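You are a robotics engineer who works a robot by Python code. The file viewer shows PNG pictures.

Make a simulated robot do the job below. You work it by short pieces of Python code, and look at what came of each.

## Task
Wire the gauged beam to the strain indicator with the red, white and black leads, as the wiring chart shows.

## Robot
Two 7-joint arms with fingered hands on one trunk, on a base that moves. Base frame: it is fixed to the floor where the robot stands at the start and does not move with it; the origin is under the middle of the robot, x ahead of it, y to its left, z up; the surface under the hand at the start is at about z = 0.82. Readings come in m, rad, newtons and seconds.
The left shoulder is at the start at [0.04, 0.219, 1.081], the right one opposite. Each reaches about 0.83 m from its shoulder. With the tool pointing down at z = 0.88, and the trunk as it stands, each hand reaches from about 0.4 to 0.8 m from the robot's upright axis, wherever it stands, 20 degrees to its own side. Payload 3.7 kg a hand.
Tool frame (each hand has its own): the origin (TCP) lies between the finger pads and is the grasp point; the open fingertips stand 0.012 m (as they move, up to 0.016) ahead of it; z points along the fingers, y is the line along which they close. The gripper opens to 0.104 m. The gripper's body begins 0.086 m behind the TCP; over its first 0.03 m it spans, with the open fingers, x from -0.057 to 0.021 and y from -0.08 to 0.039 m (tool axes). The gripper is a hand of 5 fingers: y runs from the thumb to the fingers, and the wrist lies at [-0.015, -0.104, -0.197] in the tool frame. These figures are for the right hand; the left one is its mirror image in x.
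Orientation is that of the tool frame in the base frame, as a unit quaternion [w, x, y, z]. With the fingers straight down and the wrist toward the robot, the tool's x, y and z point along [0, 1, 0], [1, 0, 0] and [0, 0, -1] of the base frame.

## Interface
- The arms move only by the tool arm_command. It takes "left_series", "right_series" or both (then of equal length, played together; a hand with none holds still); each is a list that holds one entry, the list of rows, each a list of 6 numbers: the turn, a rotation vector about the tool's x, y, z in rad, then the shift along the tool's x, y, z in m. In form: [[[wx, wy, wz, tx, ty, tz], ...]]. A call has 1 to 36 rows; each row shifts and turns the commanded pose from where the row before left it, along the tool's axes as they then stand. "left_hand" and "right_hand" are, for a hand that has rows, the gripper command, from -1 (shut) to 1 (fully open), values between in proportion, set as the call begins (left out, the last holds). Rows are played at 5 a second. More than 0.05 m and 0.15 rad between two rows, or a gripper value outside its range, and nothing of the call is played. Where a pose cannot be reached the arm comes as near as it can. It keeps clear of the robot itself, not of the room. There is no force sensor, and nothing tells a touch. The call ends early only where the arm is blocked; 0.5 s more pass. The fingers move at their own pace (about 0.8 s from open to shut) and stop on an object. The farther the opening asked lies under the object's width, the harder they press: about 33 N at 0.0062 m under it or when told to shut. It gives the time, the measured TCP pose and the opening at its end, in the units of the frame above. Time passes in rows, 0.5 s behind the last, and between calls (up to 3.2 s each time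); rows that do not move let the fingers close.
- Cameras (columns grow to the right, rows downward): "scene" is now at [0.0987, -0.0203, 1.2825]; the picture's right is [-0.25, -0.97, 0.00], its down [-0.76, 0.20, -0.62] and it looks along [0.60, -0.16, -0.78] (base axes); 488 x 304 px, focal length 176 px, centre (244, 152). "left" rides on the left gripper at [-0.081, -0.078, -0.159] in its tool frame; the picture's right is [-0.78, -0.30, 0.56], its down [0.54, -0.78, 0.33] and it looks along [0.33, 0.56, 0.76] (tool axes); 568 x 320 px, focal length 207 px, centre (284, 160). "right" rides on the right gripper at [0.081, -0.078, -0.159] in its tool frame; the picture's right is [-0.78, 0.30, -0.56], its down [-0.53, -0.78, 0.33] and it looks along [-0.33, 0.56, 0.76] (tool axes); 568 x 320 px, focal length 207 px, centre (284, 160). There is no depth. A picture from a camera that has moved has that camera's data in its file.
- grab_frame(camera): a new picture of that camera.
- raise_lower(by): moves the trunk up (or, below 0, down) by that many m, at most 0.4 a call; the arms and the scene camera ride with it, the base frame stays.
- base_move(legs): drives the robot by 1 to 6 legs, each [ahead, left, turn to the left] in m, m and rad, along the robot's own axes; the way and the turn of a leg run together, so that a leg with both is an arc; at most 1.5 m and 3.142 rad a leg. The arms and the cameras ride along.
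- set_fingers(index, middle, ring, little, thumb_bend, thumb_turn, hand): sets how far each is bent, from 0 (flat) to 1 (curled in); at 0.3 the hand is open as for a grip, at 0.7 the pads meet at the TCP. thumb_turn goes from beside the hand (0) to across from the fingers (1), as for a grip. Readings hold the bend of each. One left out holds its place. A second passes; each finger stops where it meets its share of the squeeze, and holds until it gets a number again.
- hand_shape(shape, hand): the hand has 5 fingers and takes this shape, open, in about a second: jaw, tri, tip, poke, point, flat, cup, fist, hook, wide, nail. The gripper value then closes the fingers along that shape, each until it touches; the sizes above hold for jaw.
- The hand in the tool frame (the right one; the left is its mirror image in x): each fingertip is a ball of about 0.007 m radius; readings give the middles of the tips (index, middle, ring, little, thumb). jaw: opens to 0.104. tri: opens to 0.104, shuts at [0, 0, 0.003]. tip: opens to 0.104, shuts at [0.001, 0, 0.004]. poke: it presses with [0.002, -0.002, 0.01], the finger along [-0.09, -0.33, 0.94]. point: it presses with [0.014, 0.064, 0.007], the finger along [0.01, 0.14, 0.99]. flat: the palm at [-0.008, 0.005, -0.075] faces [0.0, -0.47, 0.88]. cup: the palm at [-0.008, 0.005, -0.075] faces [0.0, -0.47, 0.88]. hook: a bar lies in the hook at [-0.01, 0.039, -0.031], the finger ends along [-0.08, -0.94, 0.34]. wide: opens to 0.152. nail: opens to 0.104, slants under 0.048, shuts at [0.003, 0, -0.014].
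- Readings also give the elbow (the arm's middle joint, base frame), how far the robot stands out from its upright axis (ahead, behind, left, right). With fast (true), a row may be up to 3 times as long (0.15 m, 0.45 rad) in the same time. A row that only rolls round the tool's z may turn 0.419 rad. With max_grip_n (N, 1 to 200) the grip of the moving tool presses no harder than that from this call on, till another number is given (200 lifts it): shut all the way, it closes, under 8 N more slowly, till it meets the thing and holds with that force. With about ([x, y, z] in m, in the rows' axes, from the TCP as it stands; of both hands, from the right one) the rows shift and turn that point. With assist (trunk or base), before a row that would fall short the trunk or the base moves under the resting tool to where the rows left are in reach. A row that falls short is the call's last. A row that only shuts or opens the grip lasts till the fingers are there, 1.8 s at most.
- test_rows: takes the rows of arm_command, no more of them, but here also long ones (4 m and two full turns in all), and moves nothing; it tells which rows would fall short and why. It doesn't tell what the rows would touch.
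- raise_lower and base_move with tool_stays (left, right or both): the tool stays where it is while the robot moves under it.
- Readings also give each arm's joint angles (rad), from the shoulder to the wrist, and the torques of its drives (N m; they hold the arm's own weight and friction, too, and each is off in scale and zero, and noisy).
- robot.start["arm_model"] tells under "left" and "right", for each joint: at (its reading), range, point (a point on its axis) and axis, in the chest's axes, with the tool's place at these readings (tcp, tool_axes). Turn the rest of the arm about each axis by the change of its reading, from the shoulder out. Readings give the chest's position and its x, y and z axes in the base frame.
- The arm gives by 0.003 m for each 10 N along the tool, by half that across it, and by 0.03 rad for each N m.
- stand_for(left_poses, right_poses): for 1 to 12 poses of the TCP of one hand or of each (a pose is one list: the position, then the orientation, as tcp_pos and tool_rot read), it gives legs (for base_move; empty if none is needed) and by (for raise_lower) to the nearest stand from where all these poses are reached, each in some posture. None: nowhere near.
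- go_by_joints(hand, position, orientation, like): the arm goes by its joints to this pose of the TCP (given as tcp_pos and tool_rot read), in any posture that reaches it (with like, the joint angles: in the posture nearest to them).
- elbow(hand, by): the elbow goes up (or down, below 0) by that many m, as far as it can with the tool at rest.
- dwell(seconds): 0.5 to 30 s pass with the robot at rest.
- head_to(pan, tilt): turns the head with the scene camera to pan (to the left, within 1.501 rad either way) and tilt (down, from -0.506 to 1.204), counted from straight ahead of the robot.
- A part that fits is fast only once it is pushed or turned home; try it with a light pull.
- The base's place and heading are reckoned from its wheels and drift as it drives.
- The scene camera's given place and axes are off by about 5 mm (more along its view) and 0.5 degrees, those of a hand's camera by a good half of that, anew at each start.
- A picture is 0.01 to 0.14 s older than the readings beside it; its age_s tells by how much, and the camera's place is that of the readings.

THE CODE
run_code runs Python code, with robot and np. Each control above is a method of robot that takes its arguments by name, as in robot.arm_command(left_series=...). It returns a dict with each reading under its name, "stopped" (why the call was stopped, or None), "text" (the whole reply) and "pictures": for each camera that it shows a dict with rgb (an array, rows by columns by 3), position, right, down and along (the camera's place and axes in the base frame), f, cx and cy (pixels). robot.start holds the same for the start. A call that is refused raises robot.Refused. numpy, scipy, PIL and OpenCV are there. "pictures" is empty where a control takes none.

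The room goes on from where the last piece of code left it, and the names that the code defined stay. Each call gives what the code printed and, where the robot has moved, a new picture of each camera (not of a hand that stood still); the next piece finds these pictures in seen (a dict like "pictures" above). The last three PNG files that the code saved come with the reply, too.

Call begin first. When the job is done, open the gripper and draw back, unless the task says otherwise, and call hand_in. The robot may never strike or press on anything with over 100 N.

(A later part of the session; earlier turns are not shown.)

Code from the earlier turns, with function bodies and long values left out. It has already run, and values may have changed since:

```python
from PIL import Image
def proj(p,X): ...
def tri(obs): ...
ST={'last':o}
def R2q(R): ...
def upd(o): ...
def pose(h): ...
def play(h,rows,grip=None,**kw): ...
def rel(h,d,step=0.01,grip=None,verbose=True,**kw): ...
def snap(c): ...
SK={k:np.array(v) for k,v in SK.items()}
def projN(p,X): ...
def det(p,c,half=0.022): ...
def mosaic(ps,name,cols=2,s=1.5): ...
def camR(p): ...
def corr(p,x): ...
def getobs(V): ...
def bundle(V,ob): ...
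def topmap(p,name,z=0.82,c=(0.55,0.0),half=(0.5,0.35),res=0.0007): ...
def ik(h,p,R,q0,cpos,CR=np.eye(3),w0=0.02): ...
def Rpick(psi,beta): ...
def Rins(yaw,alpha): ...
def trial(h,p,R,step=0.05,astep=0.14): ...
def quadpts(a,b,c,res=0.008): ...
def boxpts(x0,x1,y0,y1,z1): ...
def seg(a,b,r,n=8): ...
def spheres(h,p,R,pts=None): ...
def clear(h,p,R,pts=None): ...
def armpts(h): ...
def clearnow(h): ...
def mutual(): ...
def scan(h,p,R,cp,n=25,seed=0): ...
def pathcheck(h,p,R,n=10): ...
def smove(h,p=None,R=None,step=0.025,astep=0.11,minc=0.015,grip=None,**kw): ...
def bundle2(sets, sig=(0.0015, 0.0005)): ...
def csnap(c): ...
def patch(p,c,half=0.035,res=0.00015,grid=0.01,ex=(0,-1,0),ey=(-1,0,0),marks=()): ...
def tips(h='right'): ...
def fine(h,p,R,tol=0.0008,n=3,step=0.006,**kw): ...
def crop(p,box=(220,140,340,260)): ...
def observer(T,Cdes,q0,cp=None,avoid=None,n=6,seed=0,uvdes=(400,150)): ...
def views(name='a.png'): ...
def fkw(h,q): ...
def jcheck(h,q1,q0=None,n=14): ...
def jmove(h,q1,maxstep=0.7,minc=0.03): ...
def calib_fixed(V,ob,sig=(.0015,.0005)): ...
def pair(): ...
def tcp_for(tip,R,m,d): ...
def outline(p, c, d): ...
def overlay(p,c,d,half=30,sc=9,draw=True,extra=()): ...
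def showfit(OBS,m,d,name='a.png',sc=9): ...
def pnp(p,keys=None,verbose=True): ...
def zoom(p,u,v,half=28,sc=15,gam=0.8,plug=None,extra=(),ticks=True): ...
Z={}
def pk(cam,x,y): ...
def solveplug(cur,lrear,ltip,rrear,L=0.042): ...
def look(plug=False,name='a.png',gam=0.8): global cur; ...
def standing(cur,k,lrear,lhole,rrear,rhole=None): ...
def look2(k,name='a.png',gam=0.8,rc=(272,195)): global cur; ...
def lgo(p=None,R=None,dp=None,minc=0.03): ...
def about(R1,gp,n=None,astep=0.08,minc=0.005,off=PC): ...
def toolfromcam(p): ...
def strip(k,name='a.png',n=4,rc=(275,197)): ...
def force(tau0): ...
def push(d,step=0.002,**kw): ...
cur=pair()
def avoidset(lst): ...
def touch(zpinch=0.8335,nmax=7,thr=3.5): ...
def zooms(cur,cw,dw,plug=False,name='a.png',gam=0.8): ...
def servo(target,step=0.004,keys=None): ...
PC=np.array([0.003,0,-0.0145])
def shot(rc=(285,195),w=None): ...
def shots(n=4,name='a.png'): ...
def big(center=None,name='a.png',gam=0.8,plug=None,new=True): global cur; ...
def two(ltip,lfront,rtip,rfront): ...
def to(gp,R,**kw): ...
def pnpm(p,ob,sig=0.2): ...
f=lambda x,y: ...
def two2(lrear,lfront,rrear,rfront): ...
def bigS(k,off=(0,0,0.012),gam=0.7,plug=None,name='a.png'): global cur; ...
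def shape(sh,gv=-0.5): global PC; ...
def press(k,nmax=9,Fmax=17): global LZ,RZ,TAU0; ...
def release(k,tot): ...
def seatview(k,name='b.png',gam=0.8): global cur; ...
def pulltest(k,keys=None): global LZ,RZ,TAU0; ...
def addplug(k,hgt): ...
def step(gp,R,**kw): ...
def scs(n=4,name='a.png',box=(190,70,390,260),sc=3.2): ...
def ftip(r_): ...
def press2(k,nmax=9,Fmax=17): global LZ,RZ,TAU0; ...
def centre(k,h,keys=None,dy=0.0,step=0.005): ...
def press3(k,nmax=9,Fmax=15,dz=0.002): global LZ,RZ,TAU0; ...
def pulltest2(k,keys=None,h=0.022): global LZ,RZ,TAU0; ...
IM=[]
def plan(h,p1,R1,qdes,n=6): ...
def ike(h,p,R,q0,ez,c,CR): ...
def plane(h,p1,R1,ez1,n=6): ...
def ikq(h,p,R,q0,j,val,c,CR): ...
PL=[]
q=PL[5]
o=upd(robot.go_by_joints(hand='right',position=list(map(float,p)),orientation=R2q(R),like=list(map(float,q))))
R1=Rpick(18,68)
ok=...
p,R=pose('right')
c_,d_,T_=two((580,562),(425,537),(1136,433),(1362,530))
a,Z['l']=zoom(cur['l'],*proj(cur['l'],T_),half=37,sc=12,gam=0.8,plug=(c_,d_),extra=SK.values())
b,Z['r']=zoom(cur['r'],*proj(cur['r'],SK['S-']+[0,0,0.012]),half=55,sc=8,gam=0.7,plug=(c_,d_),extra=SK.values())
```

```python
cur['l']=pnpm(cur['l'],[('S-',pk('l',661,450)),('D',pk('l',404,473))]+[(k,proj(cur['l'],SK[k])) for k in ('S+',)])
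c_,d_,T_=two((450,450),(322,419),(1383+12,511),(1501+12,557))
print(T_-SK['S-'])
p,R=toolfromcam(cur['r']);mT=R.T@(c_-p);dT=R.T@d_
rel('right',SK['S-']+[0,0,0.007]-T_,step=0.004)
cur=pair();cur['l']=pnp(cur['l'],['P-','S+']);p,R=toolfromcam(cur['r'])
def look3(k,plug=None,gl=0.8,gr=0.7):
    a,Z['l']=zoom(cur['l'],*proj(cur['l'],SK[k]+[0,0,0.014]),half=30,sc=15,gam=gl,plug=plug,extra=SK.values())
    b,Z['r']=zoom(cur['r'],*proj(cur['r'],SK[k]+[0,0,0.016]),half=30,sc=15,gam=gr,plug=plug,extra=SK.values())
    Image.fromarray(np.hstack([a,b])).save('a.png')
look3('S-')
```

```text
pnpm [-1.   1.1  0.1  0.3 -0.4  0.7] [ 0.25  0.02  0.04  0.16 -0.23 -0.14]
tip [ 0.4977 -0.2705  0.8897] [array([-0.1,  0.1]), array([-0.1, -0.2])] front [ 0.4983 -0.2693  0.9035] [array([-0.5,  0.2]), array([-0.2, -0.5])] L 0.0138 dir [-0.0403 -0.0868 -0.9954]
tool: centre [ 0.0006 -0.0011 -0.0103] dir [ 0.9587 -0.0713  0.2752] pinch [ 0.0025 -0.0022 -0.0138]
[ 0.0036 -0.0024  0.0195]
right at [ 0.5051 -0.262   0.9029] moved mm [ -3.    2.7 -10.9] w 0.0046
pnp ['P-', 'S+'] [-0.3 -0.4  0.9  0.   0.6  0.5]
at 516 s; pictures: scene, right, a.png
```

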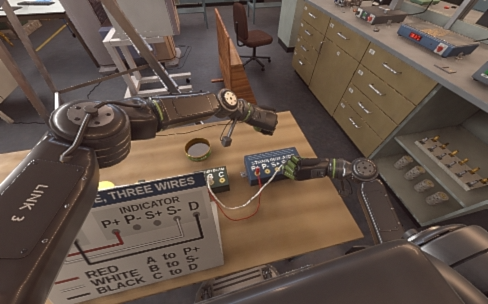

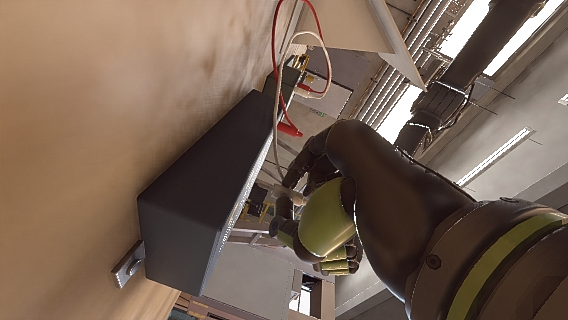

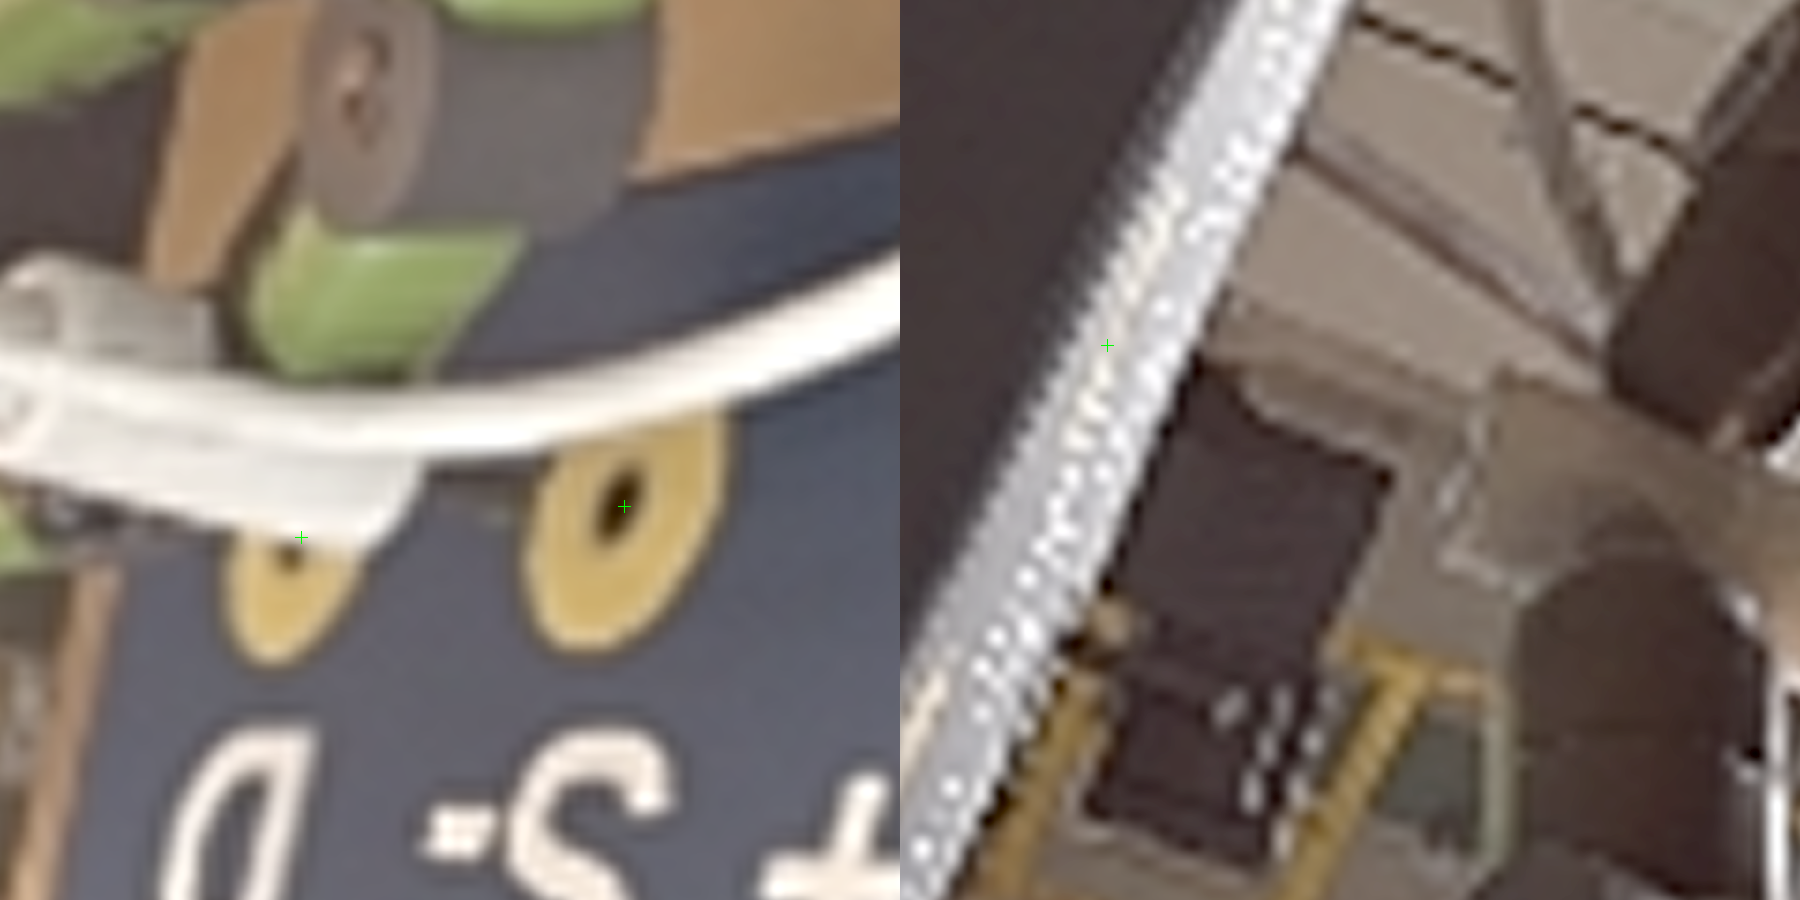

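```python
def reltri(k,lt,lh,rt,rh):
    dl=proj(cur['l'],SK[k])-pk('l',*lh);dr=proj(cur['r'],SK[k])-pk('r',*rh)
    T,e=tri([(cur['l'],*(pk('l',*lt)+dl)),(cur['r'],*(pk('r',*rt)+dr))]);print('tip-hole mm',np.round((T-SK[k])*1000,1),e);return T-SK[k]
d=reltri('S-',(535,490),(621,503),(1244,375),(1124,324))
rel('right',np.array([0,0,0.002])-d,step=0.003)
cur=pair();look3('S-')
```

```text
tip-hole mm [0.7 0.5 7.5] [array([ 0., -0.]), array([0., 0.])]
right at [ 0.5043 -0.2635  0.8982] moved mm [-0.8 -1.5 -4.7] w 0.0046
at 517 s; pictures: scene, right, a.png
```

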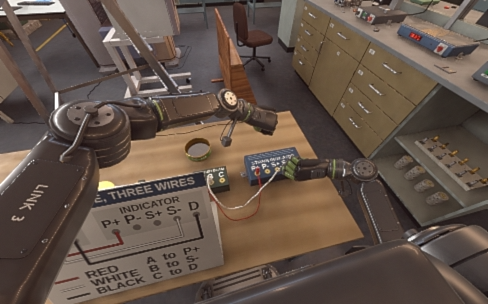

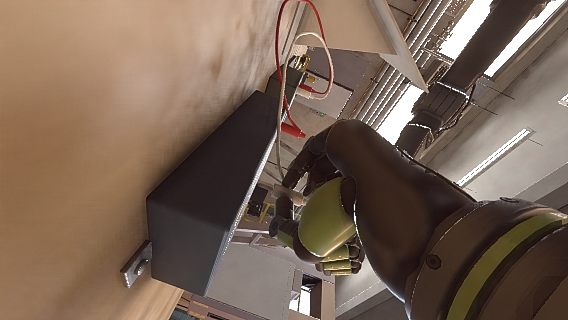

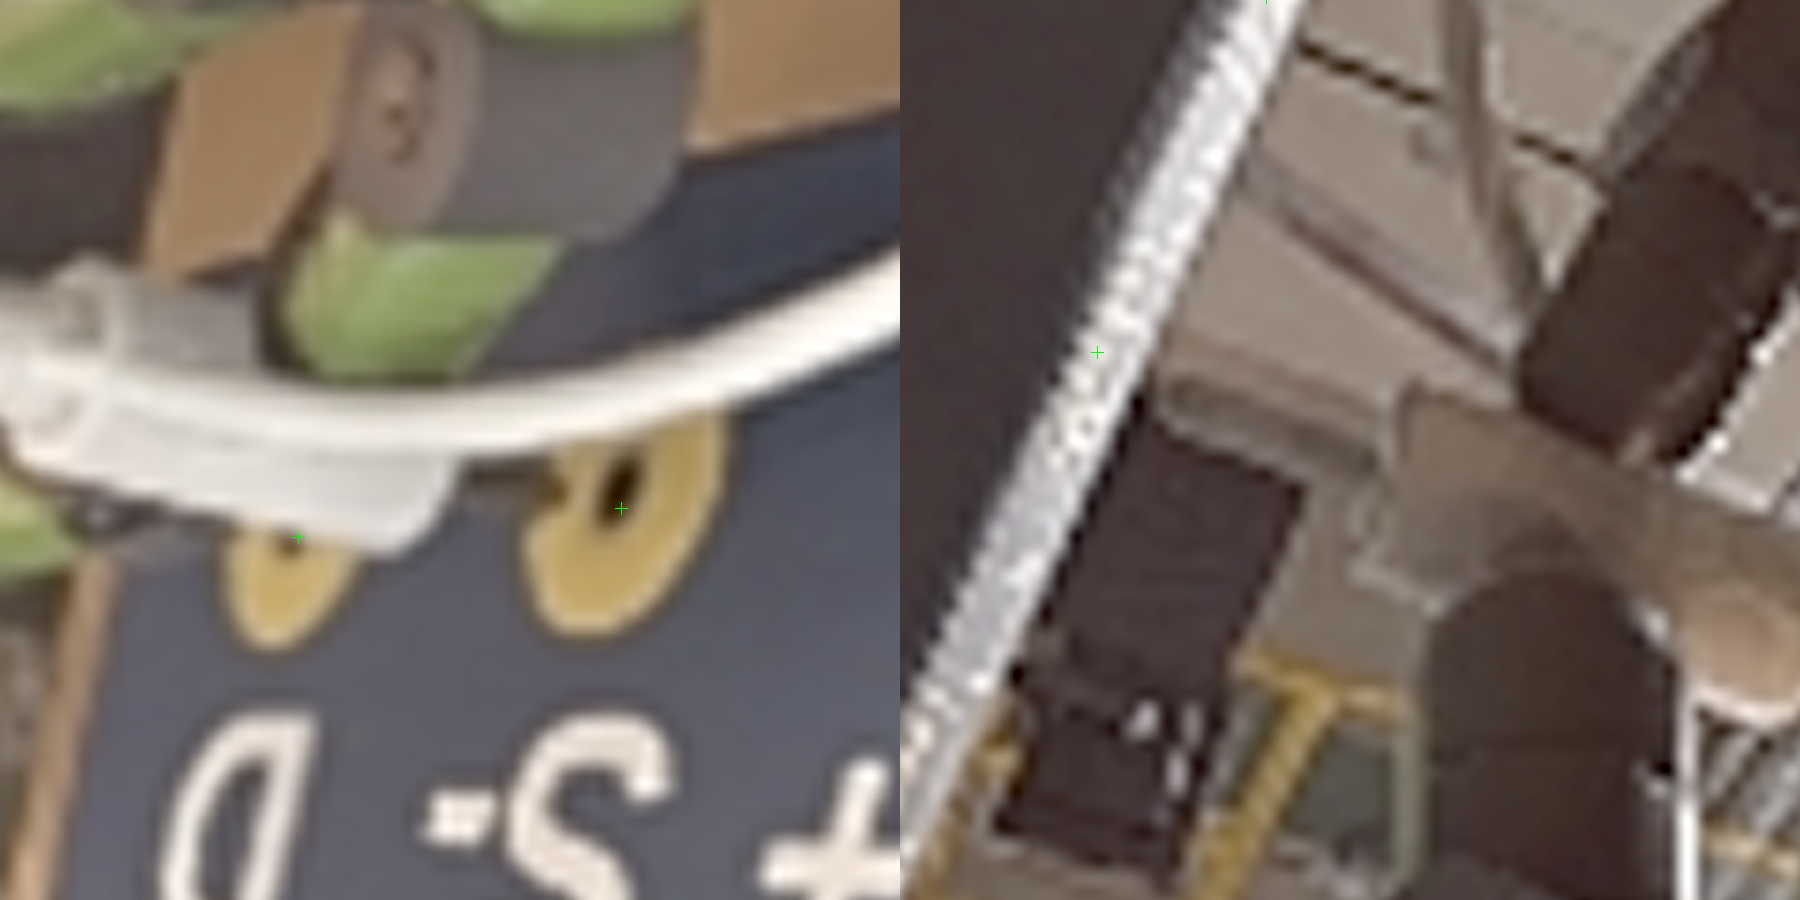

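```python
d=reltri('S-',(568,493),(619,493),(1160,392),(1098,348))
TAU0=np.array(ST['last']['right_joint torques']);LZ=[csnap('left')];RZ=[csnap('right')]
push(np.array([0,0,0.0015])-d)
TAU0=np.array(ST['last']['right_joint torques'])
push([0,0,-0.002]);push([0,0,-0.002])
strip('S-',rc=(270,192))
```

```text
tip-hole mm [ 0.9 -0.2  4.2] [array([-0.2,  0.2]), array([-0.1, -0.3])]
right at [ 0.5039 -0.2612  0.8949] moved mm [-0.4  2.3 -3.3] w 0.0046
   t 517.8 F [-0.7 -1.3  0.2] [0.0031, 0.0088, -0.0126] [0.0019, -0.0131, -0.0149]
right at [ 0.5033 -0.2628  0.892 ] moved mm [-0.6 -1.6 -2.9] w 0.0046
   t 518.5 F [-0.   0.1 -0.5] [0.0031, 0.0088, -0.0126] [0.0019, -0.0131, -0.0149]
right at [ 0.5028 -0.2612  0.8908] moved mm [-0.5  1.6 -1.2] w 0.0046
   t 519.2 F [ 1.   1.  -1.9] [0.0031, 0.0088, -0.0126] [0.0019, -0.0131, -0.0149]
at 519 s; pictures: scene, right, a.png
```

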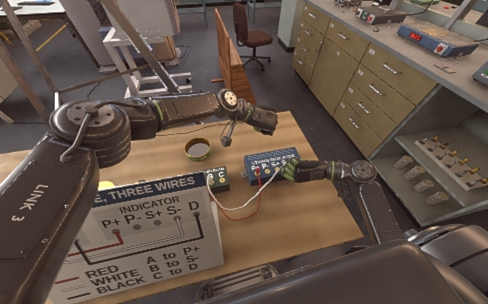

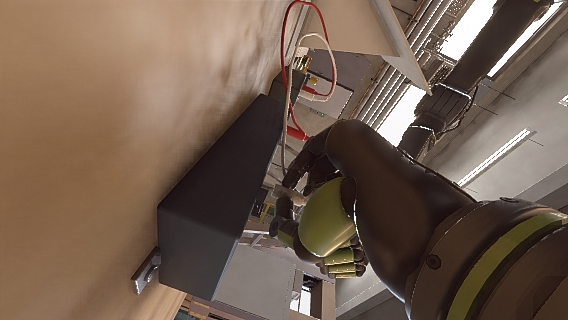

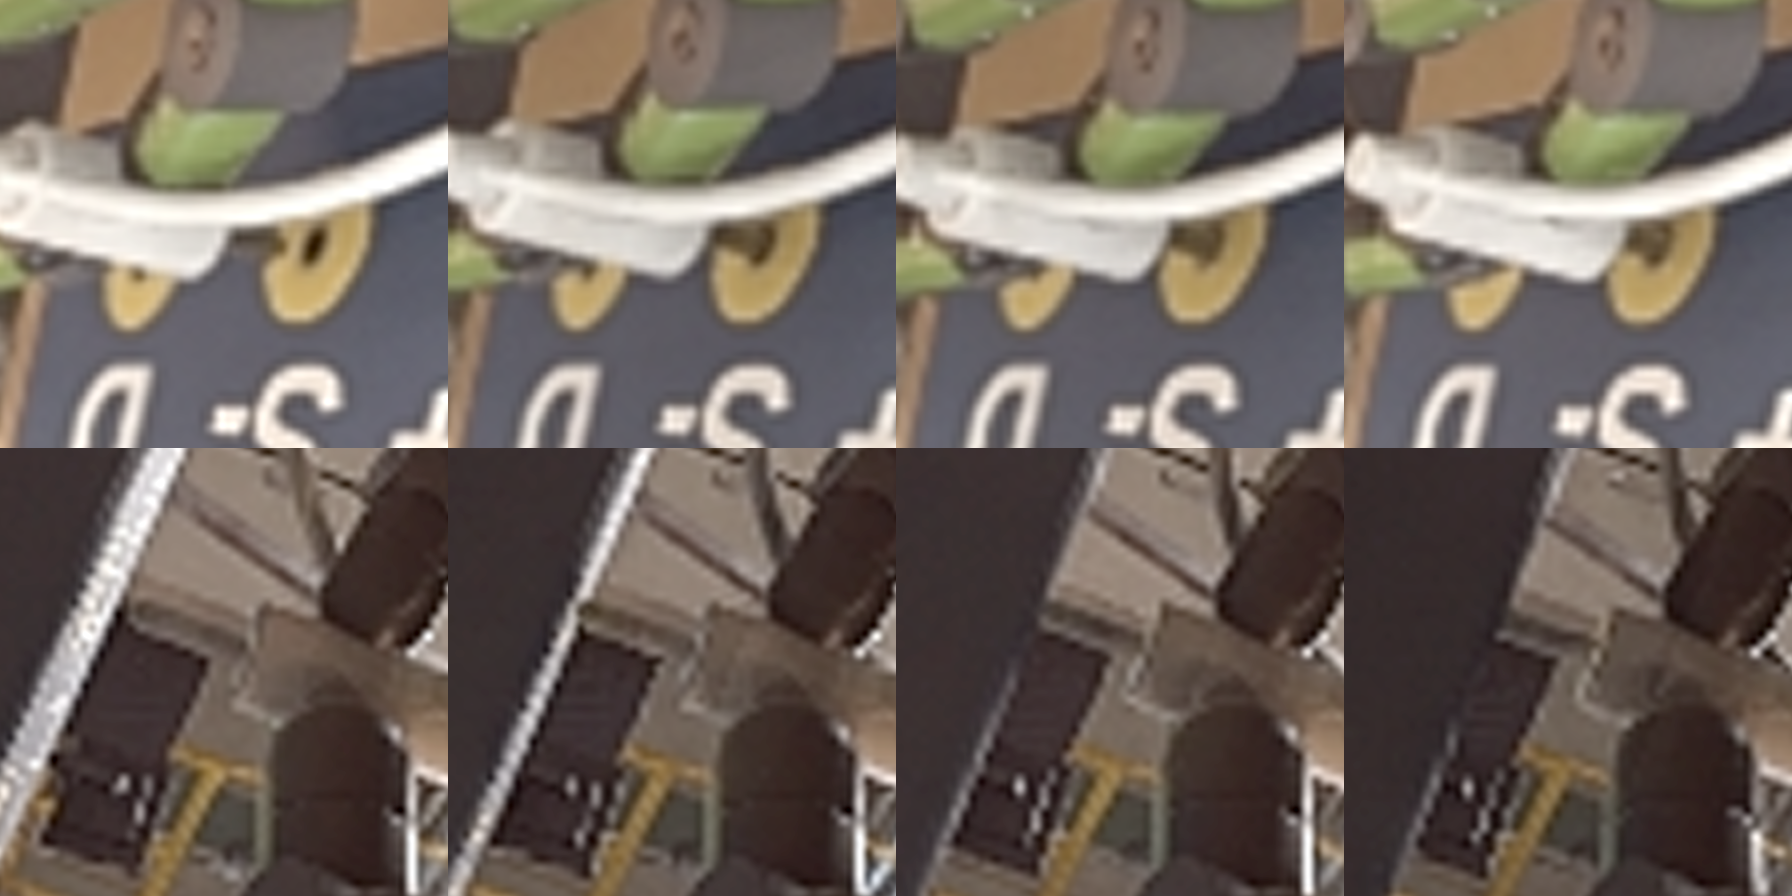

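```python
for i in range(4):
    push([-0.0002,-0.0006,-0.002] if i<3 else [0,0,-0.002])
    if force(TAU0)[2]<-4.5: break
strip('S-',rc=(275,192))
```

```text
right at [ 0.5014 -0.2626  0.8884] moved mm [-1.4 -1.4 -2.4] w 0.005
   t 520.1 F [ 1.   1.  -3.3] [0.0044, 0.0094, -0.0132] [0.0019, -0.0131, -0.0149]
right at [ 0.5038 -0.2625  0.8867] moved mm [ 2.4  0.1 -1.7] w 0.0048
   t 520.8 F [ 1.3  1.1 -3.2] [0.0044, 0.0094, -0.0132] [0.0019, -0.0115, -0.015]
right at [ 0.5027 -0.2625  0.8872] moved mm [-1.1  0.   0.5] w 0.0048
   t 521.3 F [ 1.1  0.4 -4. ] [0.0026, 0.0089, -0.0141] [0.0019, -0.0115, -0.015]
right at [ 0.5029 -0.2632  0.8858] moved mm [ 0.2 -0.7 -1.4] w 0.0048
   t 521.8 F [-1.4 -1.1 -4.7] [0.0026, 0.0089, -0.0141] [0.0006, -0.0117, -0.0154]
at 522 s; pictures: scene, right, a.png
```

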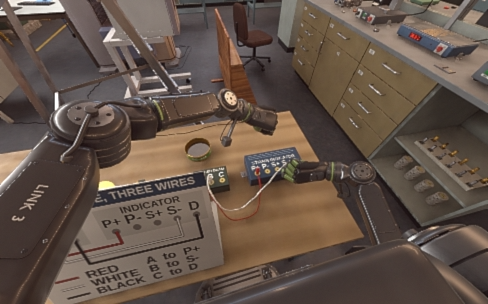

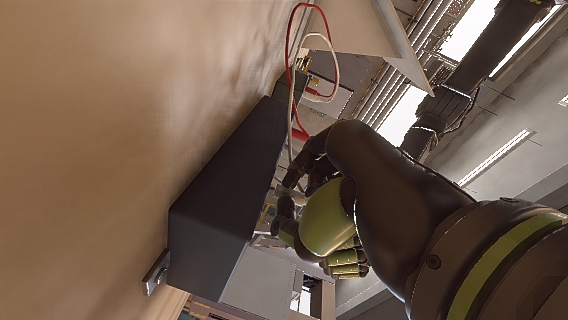

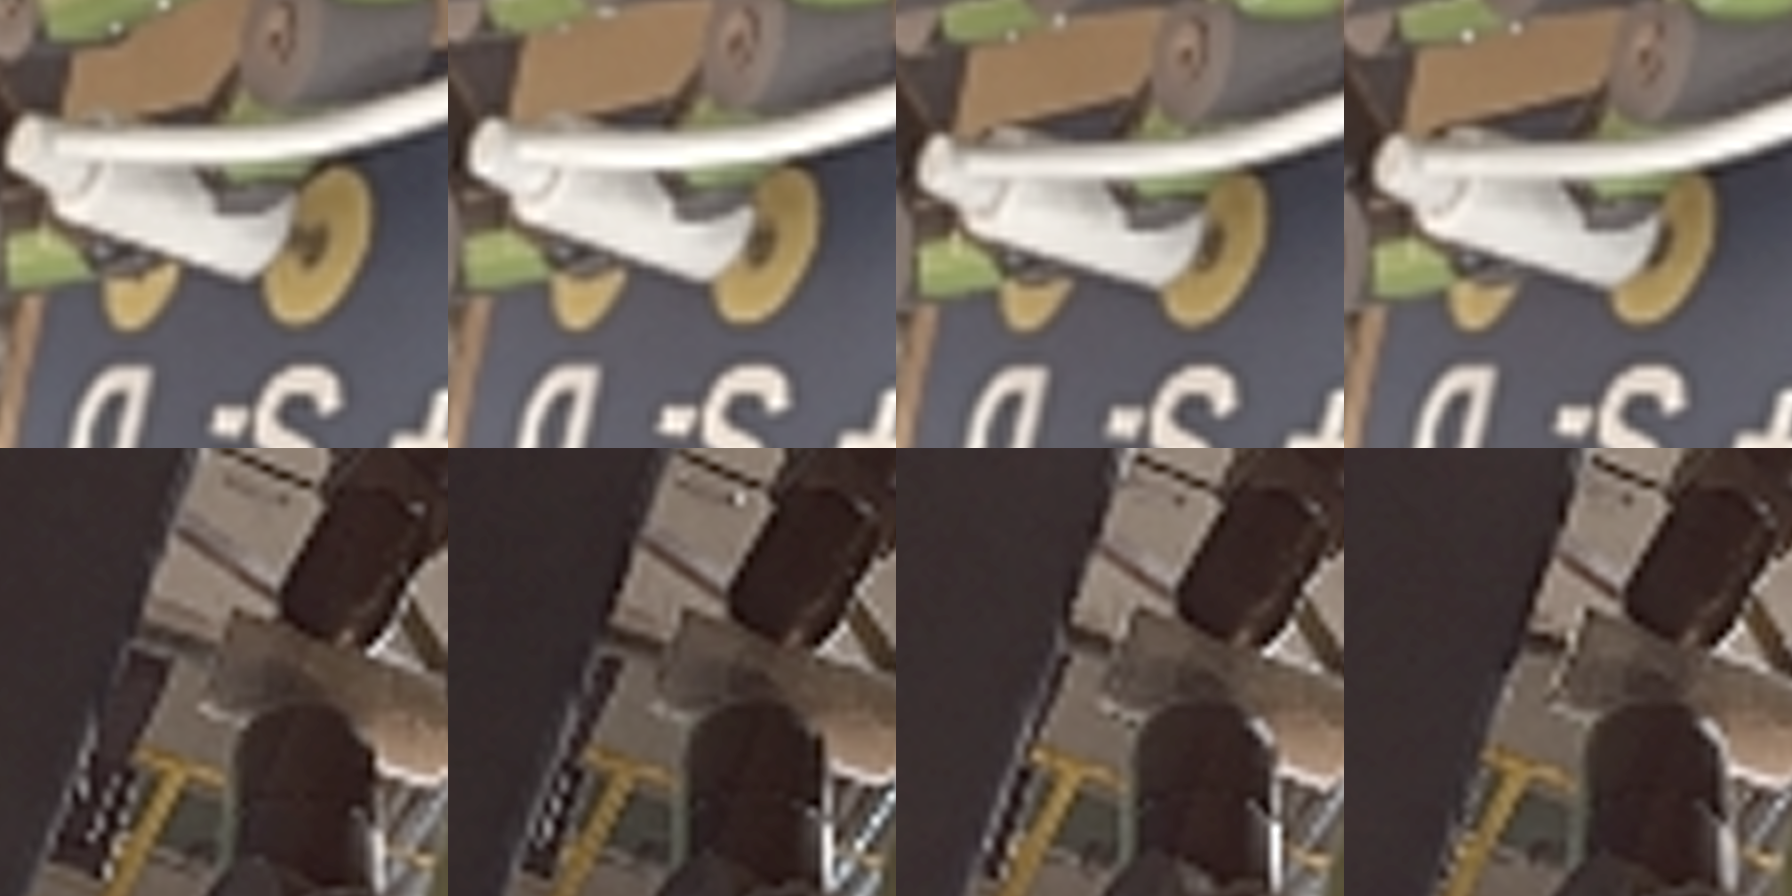

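```python
rel('right',[0,0,0.002],verbose=False)
o=play('right',[[0]*6]*6,grip=-0.55);LZ.append(csnap('left'));RZ.append(csnap('right'))
p,R=pose('right');h=-np.array([R[0,2],R[1,2],0]);h/=np.linalg.norm(h)
rel('right',h*0.015+[0,0,0.002],step=0.005);LZ.append(csnap('left'));RZ.append(csnap('right'))
rel('right',h*0.02+[0,-0.008,0.006],step=0.007);LZ.append(csnap('left'));RZ.append(csnap('right'))
strip('S-',rc=(275,192))
```

```text
right at [ 0.4891 -0.2682  0.8858] moved mm [-13.5  -4.2   1.7] w 0.0238
right at [ 0.4705 -0.2809  0.8933] moved mm [-18.6 -12.7   7.5] w 0.0238
at 527 s; pictures: scene, right, a.png
```

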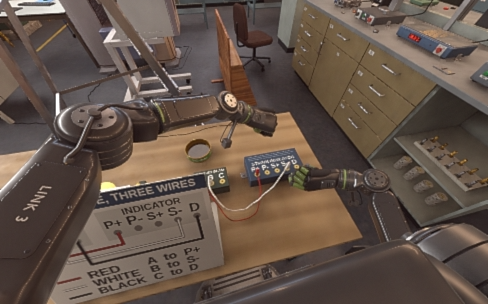

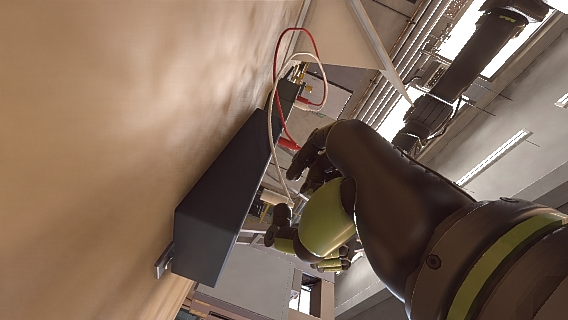

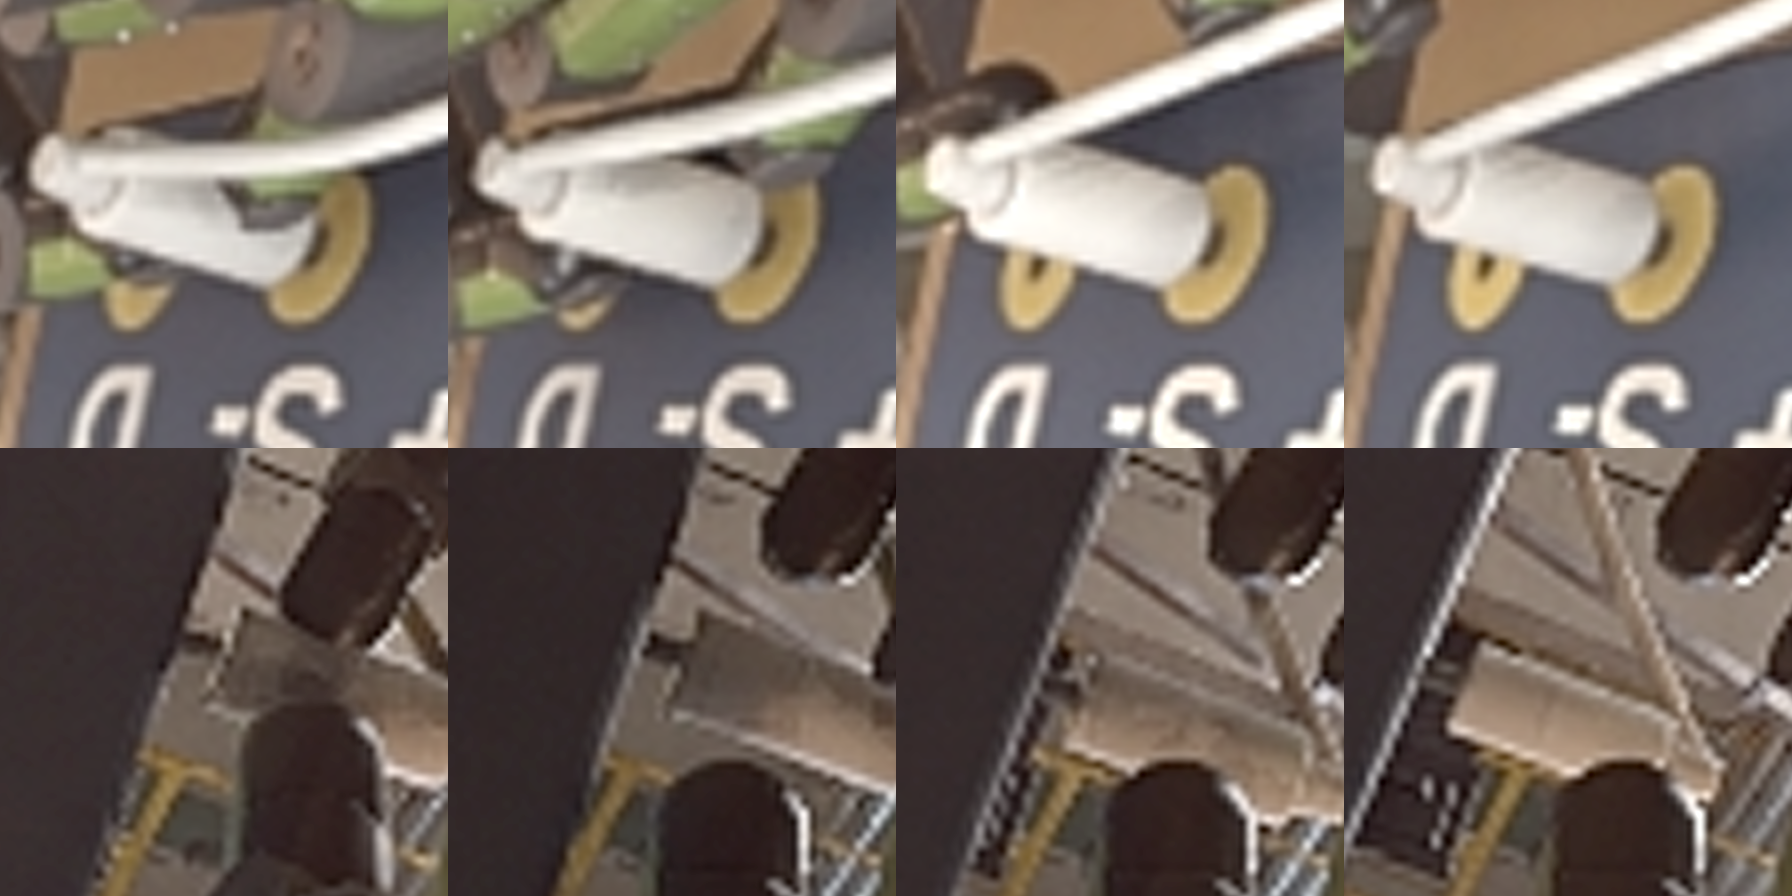

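```python
ok=to([0.45,-0.30,0.965],Rpick(10,50))
if ok: ok=to([0.48,-0.30,0.98],Rpick(-25,20))
shape('tip',-0.55)
Rq=Rins(32,0)
if ok: ok=to(SK['S-']-Rq[:,0]*0.01+[0,0,0.085],Rq)
if ok: ok=to(SK['S-']+[0,0,0.06],Rq,step=0.012)
print(clearnow('left')['chart'],ST['last']['chest position'])
seatview('S-',name='a.png')
```

```text
right at [ 0.4628 -0.2994  0.9575] err mm [-0.  -1.7 -0.5] ang 0.006 w 0.0238 q [-0.377, 0.695, 0.52, 2.208, 1.627, -1.267, -1.93]
right at [ 0.4858 -0.3045  0.9686] err mm [-1.2 -1.2  1.2] ang 0.0084 w 0.0238 q [-0.033, 0.932, 0.206, 2.232, 1.281, -1.361, -0.766]
right at [ 0.5014 -0.2724  0.9581] err mm [ 1.7  4.7 -0.6] ang 0.0067 w 0.0229 q [0.159, 0.806, 0.03, 2.217, 1.03, -1.508, -0.026]
right at [ 0.4933 -0.272   0.9354] err mm [-1.1 -3.4  1.7] ang 0.006 w 0.0229 q [0.073, 0.794, 0.037, 2.217, 0.998, -1.447, -0.063]
(0.052, 15) [0.0992, -0.002, 1.2169]
pnp ['P-', 'S+'] [-0.5 -0.2  1.1  0.3  1.   0.1]
pnp ['C', 'P-', 'S+', 'D'] [ 0.5  0.3  1.6 -0.3 -0.8  0.7]
at 536 s; pictures: scene, right, a.png
```

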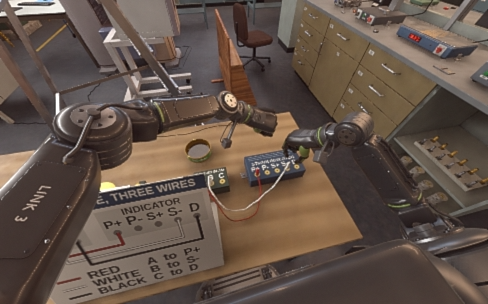

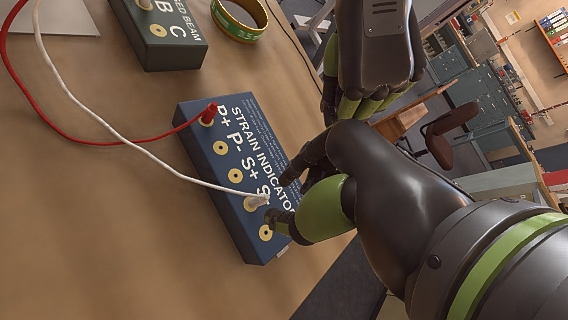

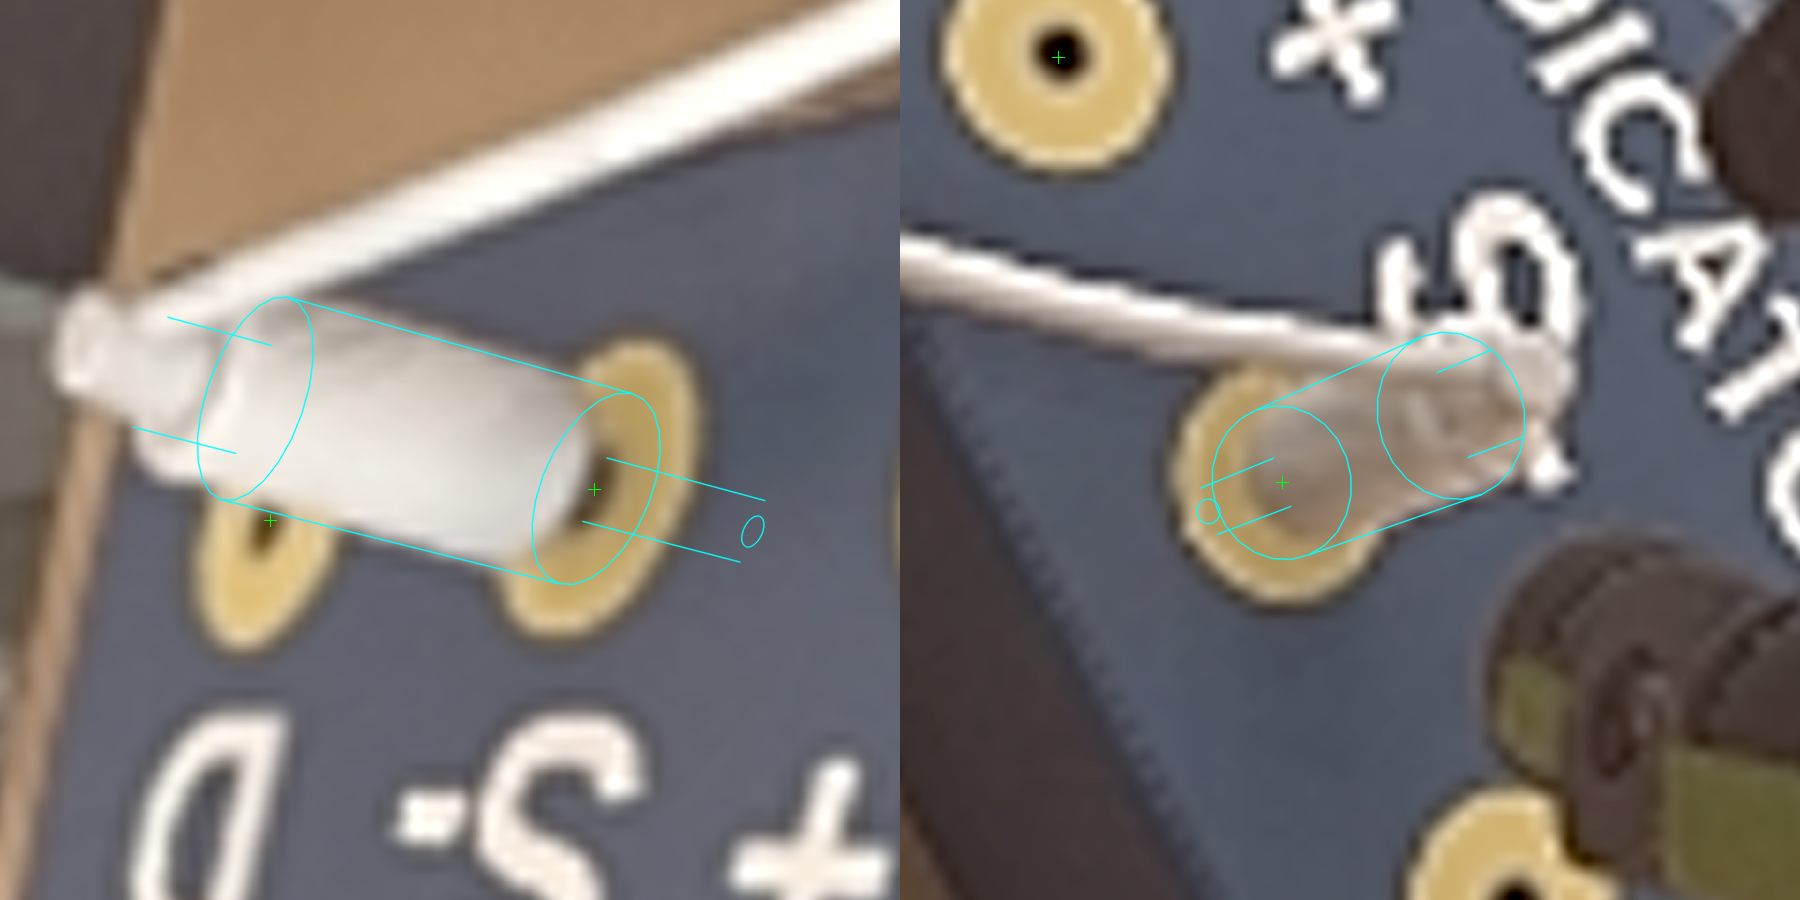

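```python
K=['P-','S+','D']
m=centre('S-',0.0415,K)
if np.linalg.norm(m[:2])>0.0008: m=centre('S-',0.0415,K)
o=play('right',[[0]*6]*6,grip=-0.885,max_grip_n=15);ft=o['right_fingertips'];print(o['right_grip_width'],ft[0],ft[4])
LZ=[csnap('left')];RZ=[csnap('right')];tot=np.zeros(3)
if ft[0][1]-ft[4][1]>0.014 and abs(ft[0][0]-ft[4][0])<0.004: tot=press3('S-',nmax=14,Fmax=16)
strip('S-',n=4,rc=(272,200))
```

```text
tips-SK [15.7 11.6 40.8] [-16.4  -8.5  42.4] mid [-0.4  1.6 41.6]
tips-SK [15.6  9.7 40.3] [-16.5 -10.4  42. ] mid [-0.4 -0.4 41.1]
0.0069 [0.0016, 0.0107, 0.0038] [-0.0003, -0.011, 0.0031]
   t 541.0 F [ 0.8  0.6 -3.1] [0.0009, 0.0107, 0.0037] [-0.0003, -0.011, 0.0031]
   t 541.7 F [ 1.1  0.8 -4.7] [0.0021, 0.0111, 0.004] [-0.0003, -0.011, 0.0031]
   t 542.4 F [ 0.5  0.6 -4.7] [0.0021, 0.0111, 0.004] [-0.0003, -0.011, 0.0031]
   t 543.3 F [ 0.4  0.9 -2.6] [0.0012, 0.0111, 0.0049] [0.0002, -0.0126, 0.0028]
at 543 s; pictures: scene, right, a.png
```

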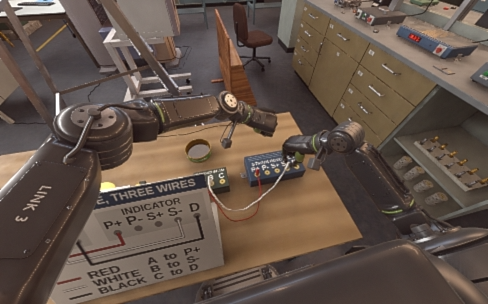

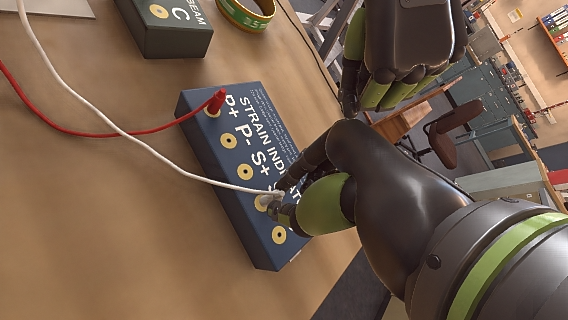

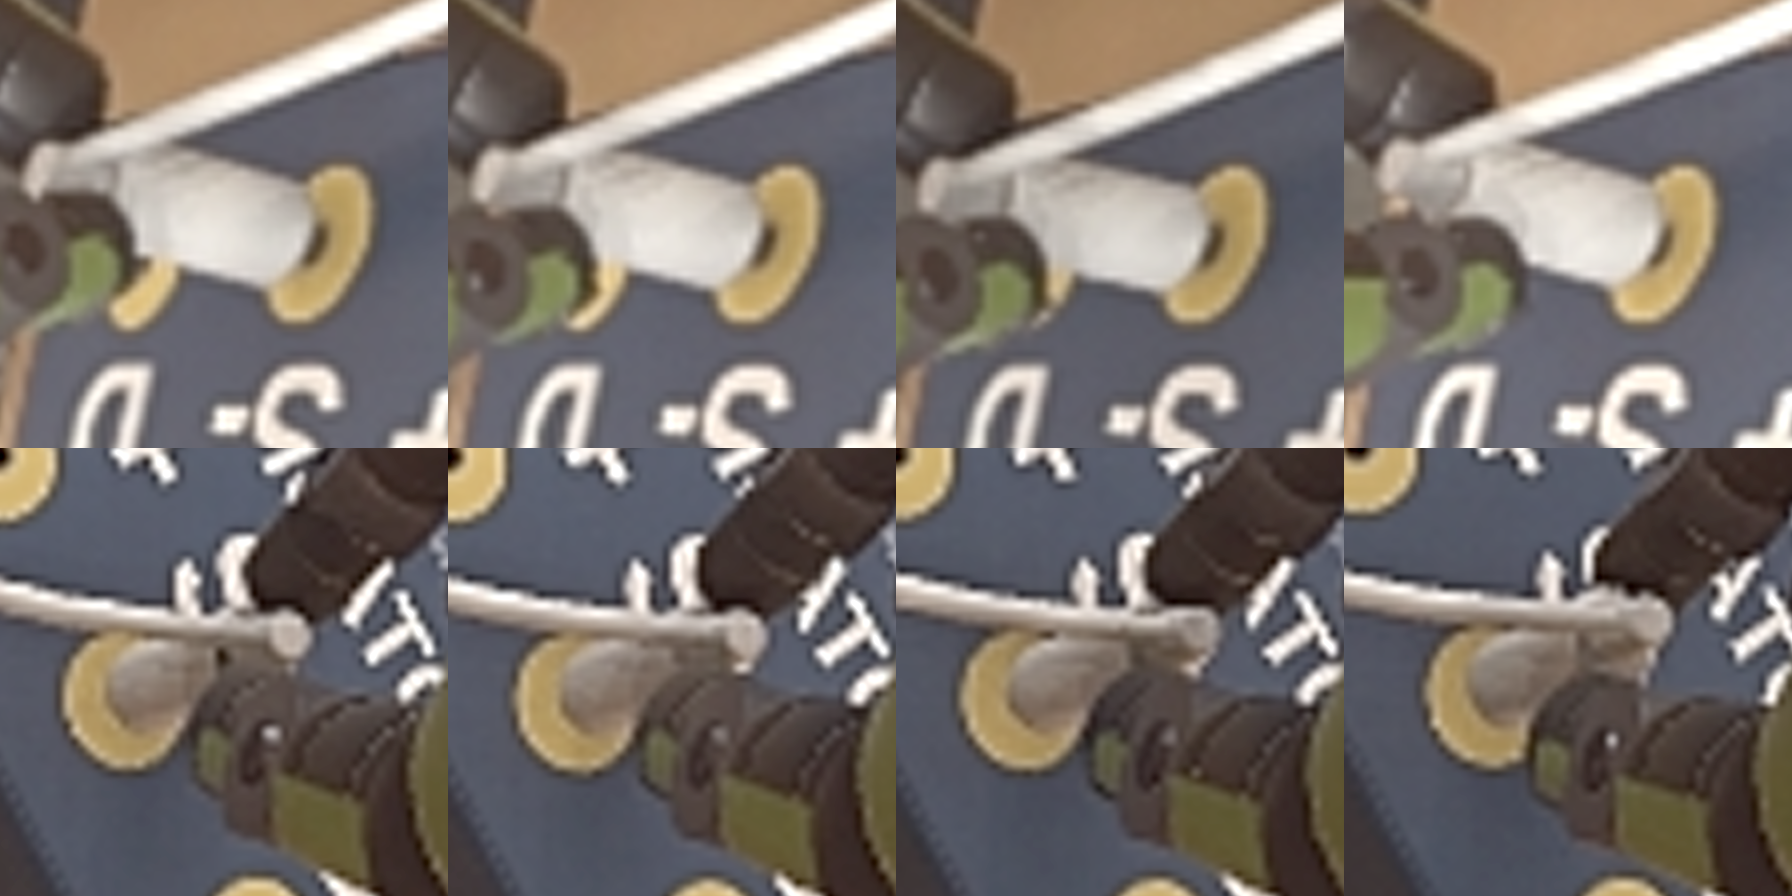

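```python
play('right',[[0]*6]*4,grip=-0.6)
m=centre('S-',0.041,K)
if np.linalg.norm(m[:2])>0.0008 or abs(m[2]-0.041)>0.001: m=centre('S-',0.041,K)
o=play('right',[[0]*6]*10,grip=-1,max_grip_n=9);ft=o['right_fingertips'];print(o['right_grip_width'],ft[0],ft[4])
LZ=[csnap('left')];RZ=[csnap('right')];tot=np.zeros(3)
if ft[0][1]-ft[4][1]>0.014 and abs(ft[0][0]-ft[4][0])<0.004: tot=press3('S-',nmax=14,Fmax=16)
strip('S-',n=4,rc=(272,200))
```

```text
tips-SK [15.1  9.  41. ] [-16.1 -10.2  42.7] mid [-0.5 -0.6 41.8]
tips-SK [15.2  8.9 40.8] [-16.1 -10.3  42.5] mid [-0.4 -0.7 41.7]
0.0 [0.0032, 0.0071, 0.004] [-0.0003, -0.0082, 0.0026]
   t 549.4 F [-0.4 -0.  -0.7] [0.0032, 0.0071, 0.004] [-0.0003, -0.0082, 0.0026]
   t 550.1 F [-1.1 -0.3 -5.4] [0.0032, 0.0071, 0.004] [-0.0003, -0.0082, 0.0026]
   t 550.8 F [ 0.4  0.4 -9.1] [0.0021, 0.0071, 0.0038] [-0.0011, -0.0077, 0.0029]
   t 551.6 F [ -0.2   0.2 -10.3] [0.0021, 0.0071, 0.0038] [-0.0011, -0.0077, 0.0029]
   t 552.1 F [-0.5 -0.2 -8.2] [0.0021, 0.0071, 0.0038] [-0.0011, -0.0077, 0.0029]
   t 552.8 F [ -0.9  -0.4 -10.3] [0.0021, 0.0071, 0.0038] [-0.0011, -0.0077, 0.0029]
   t 553.3 F [ -1.2  -0.6 -12.6] [0.0021, 0.0071, 0.0038] [-0.0015, -0.008, 0.0038]
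   t 554.0 F [ -3.2  -0.7 -12.3] [0.0015, 0.0078, 0.0049] [-0.0015, -0.008, 0.0038]
   t 554.6 F [ -2.8  -1.6 -17.5] [0.0015, 0.0078, 0.0049] [-0.0015, -0.008, 0.0038]
at 555 s; pictures: scene, right, a.png
```

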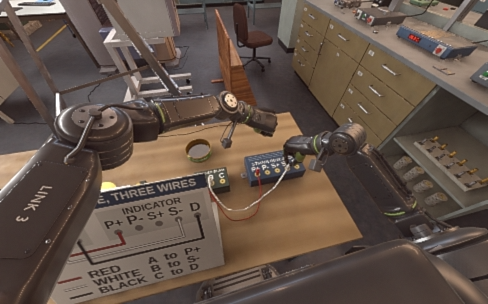

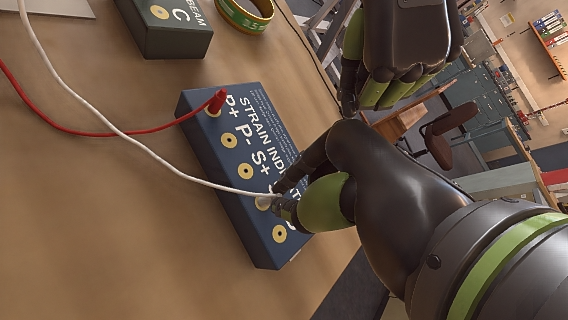

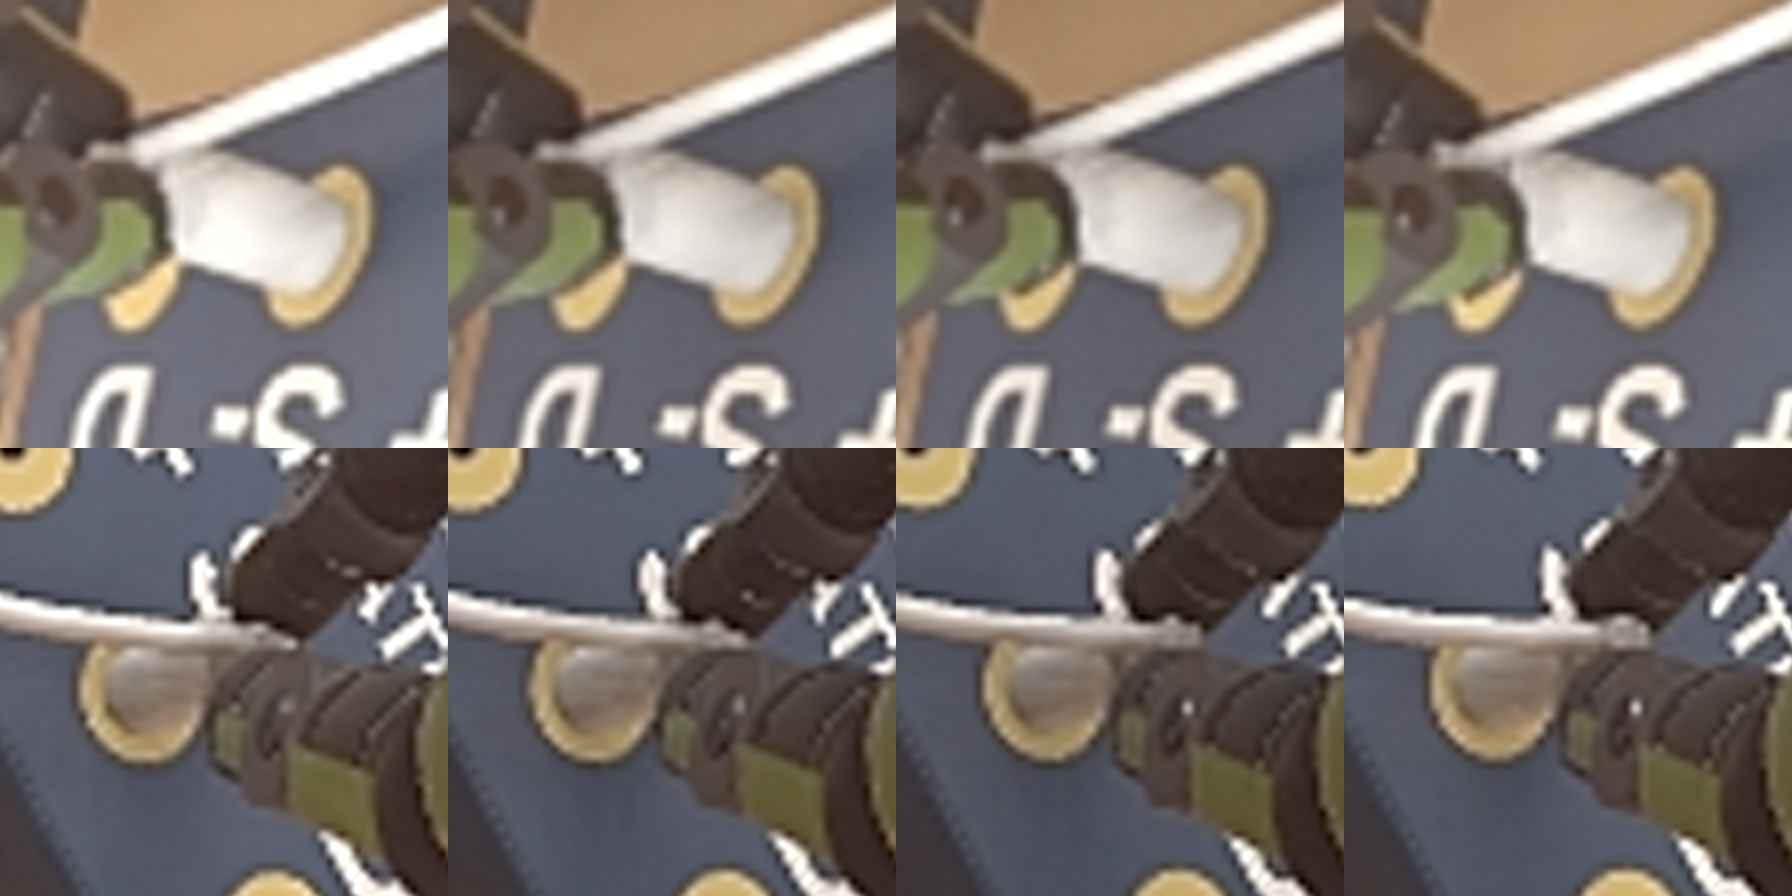

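```python
rel('right',[-tot[0],-tot[1],0.011],step=0.004,verbose=False)
play('right',[[0]*6]*3,grip=-0.55)
pulltest2('S-',K)
seatview('S-',name='a.png')
```

```text
tips-SK [16.2  9.9 20.5] [-16.2  -9.5  22.7] mid [-0.   0.2 21.6]
[0.0019, 0.0091, 0.0056] [0.0005, -0.0131, 0.0032]
   t 561.6 F [-1.9 -0.2  3.4] [0.0015, 0.0099, 0.0049] [0.0008, -0.0132, 0.0034]
   t 562.3 F [-1.  -0.4  3.9] [0.0024, 0.0093, 0.0053] [0.0008, -0.0132, 0.0034]
pnp ['P-', 'S+'] [-1.3 -1.7  0.9 -0.4  1.5  0.3]
pnp ['C', 'P-', 'S+'] [ 0.2  1.7  1.6  0.9  0.  -0.1]
at 567 s; pictures: scene, right, b.png, a.png
```

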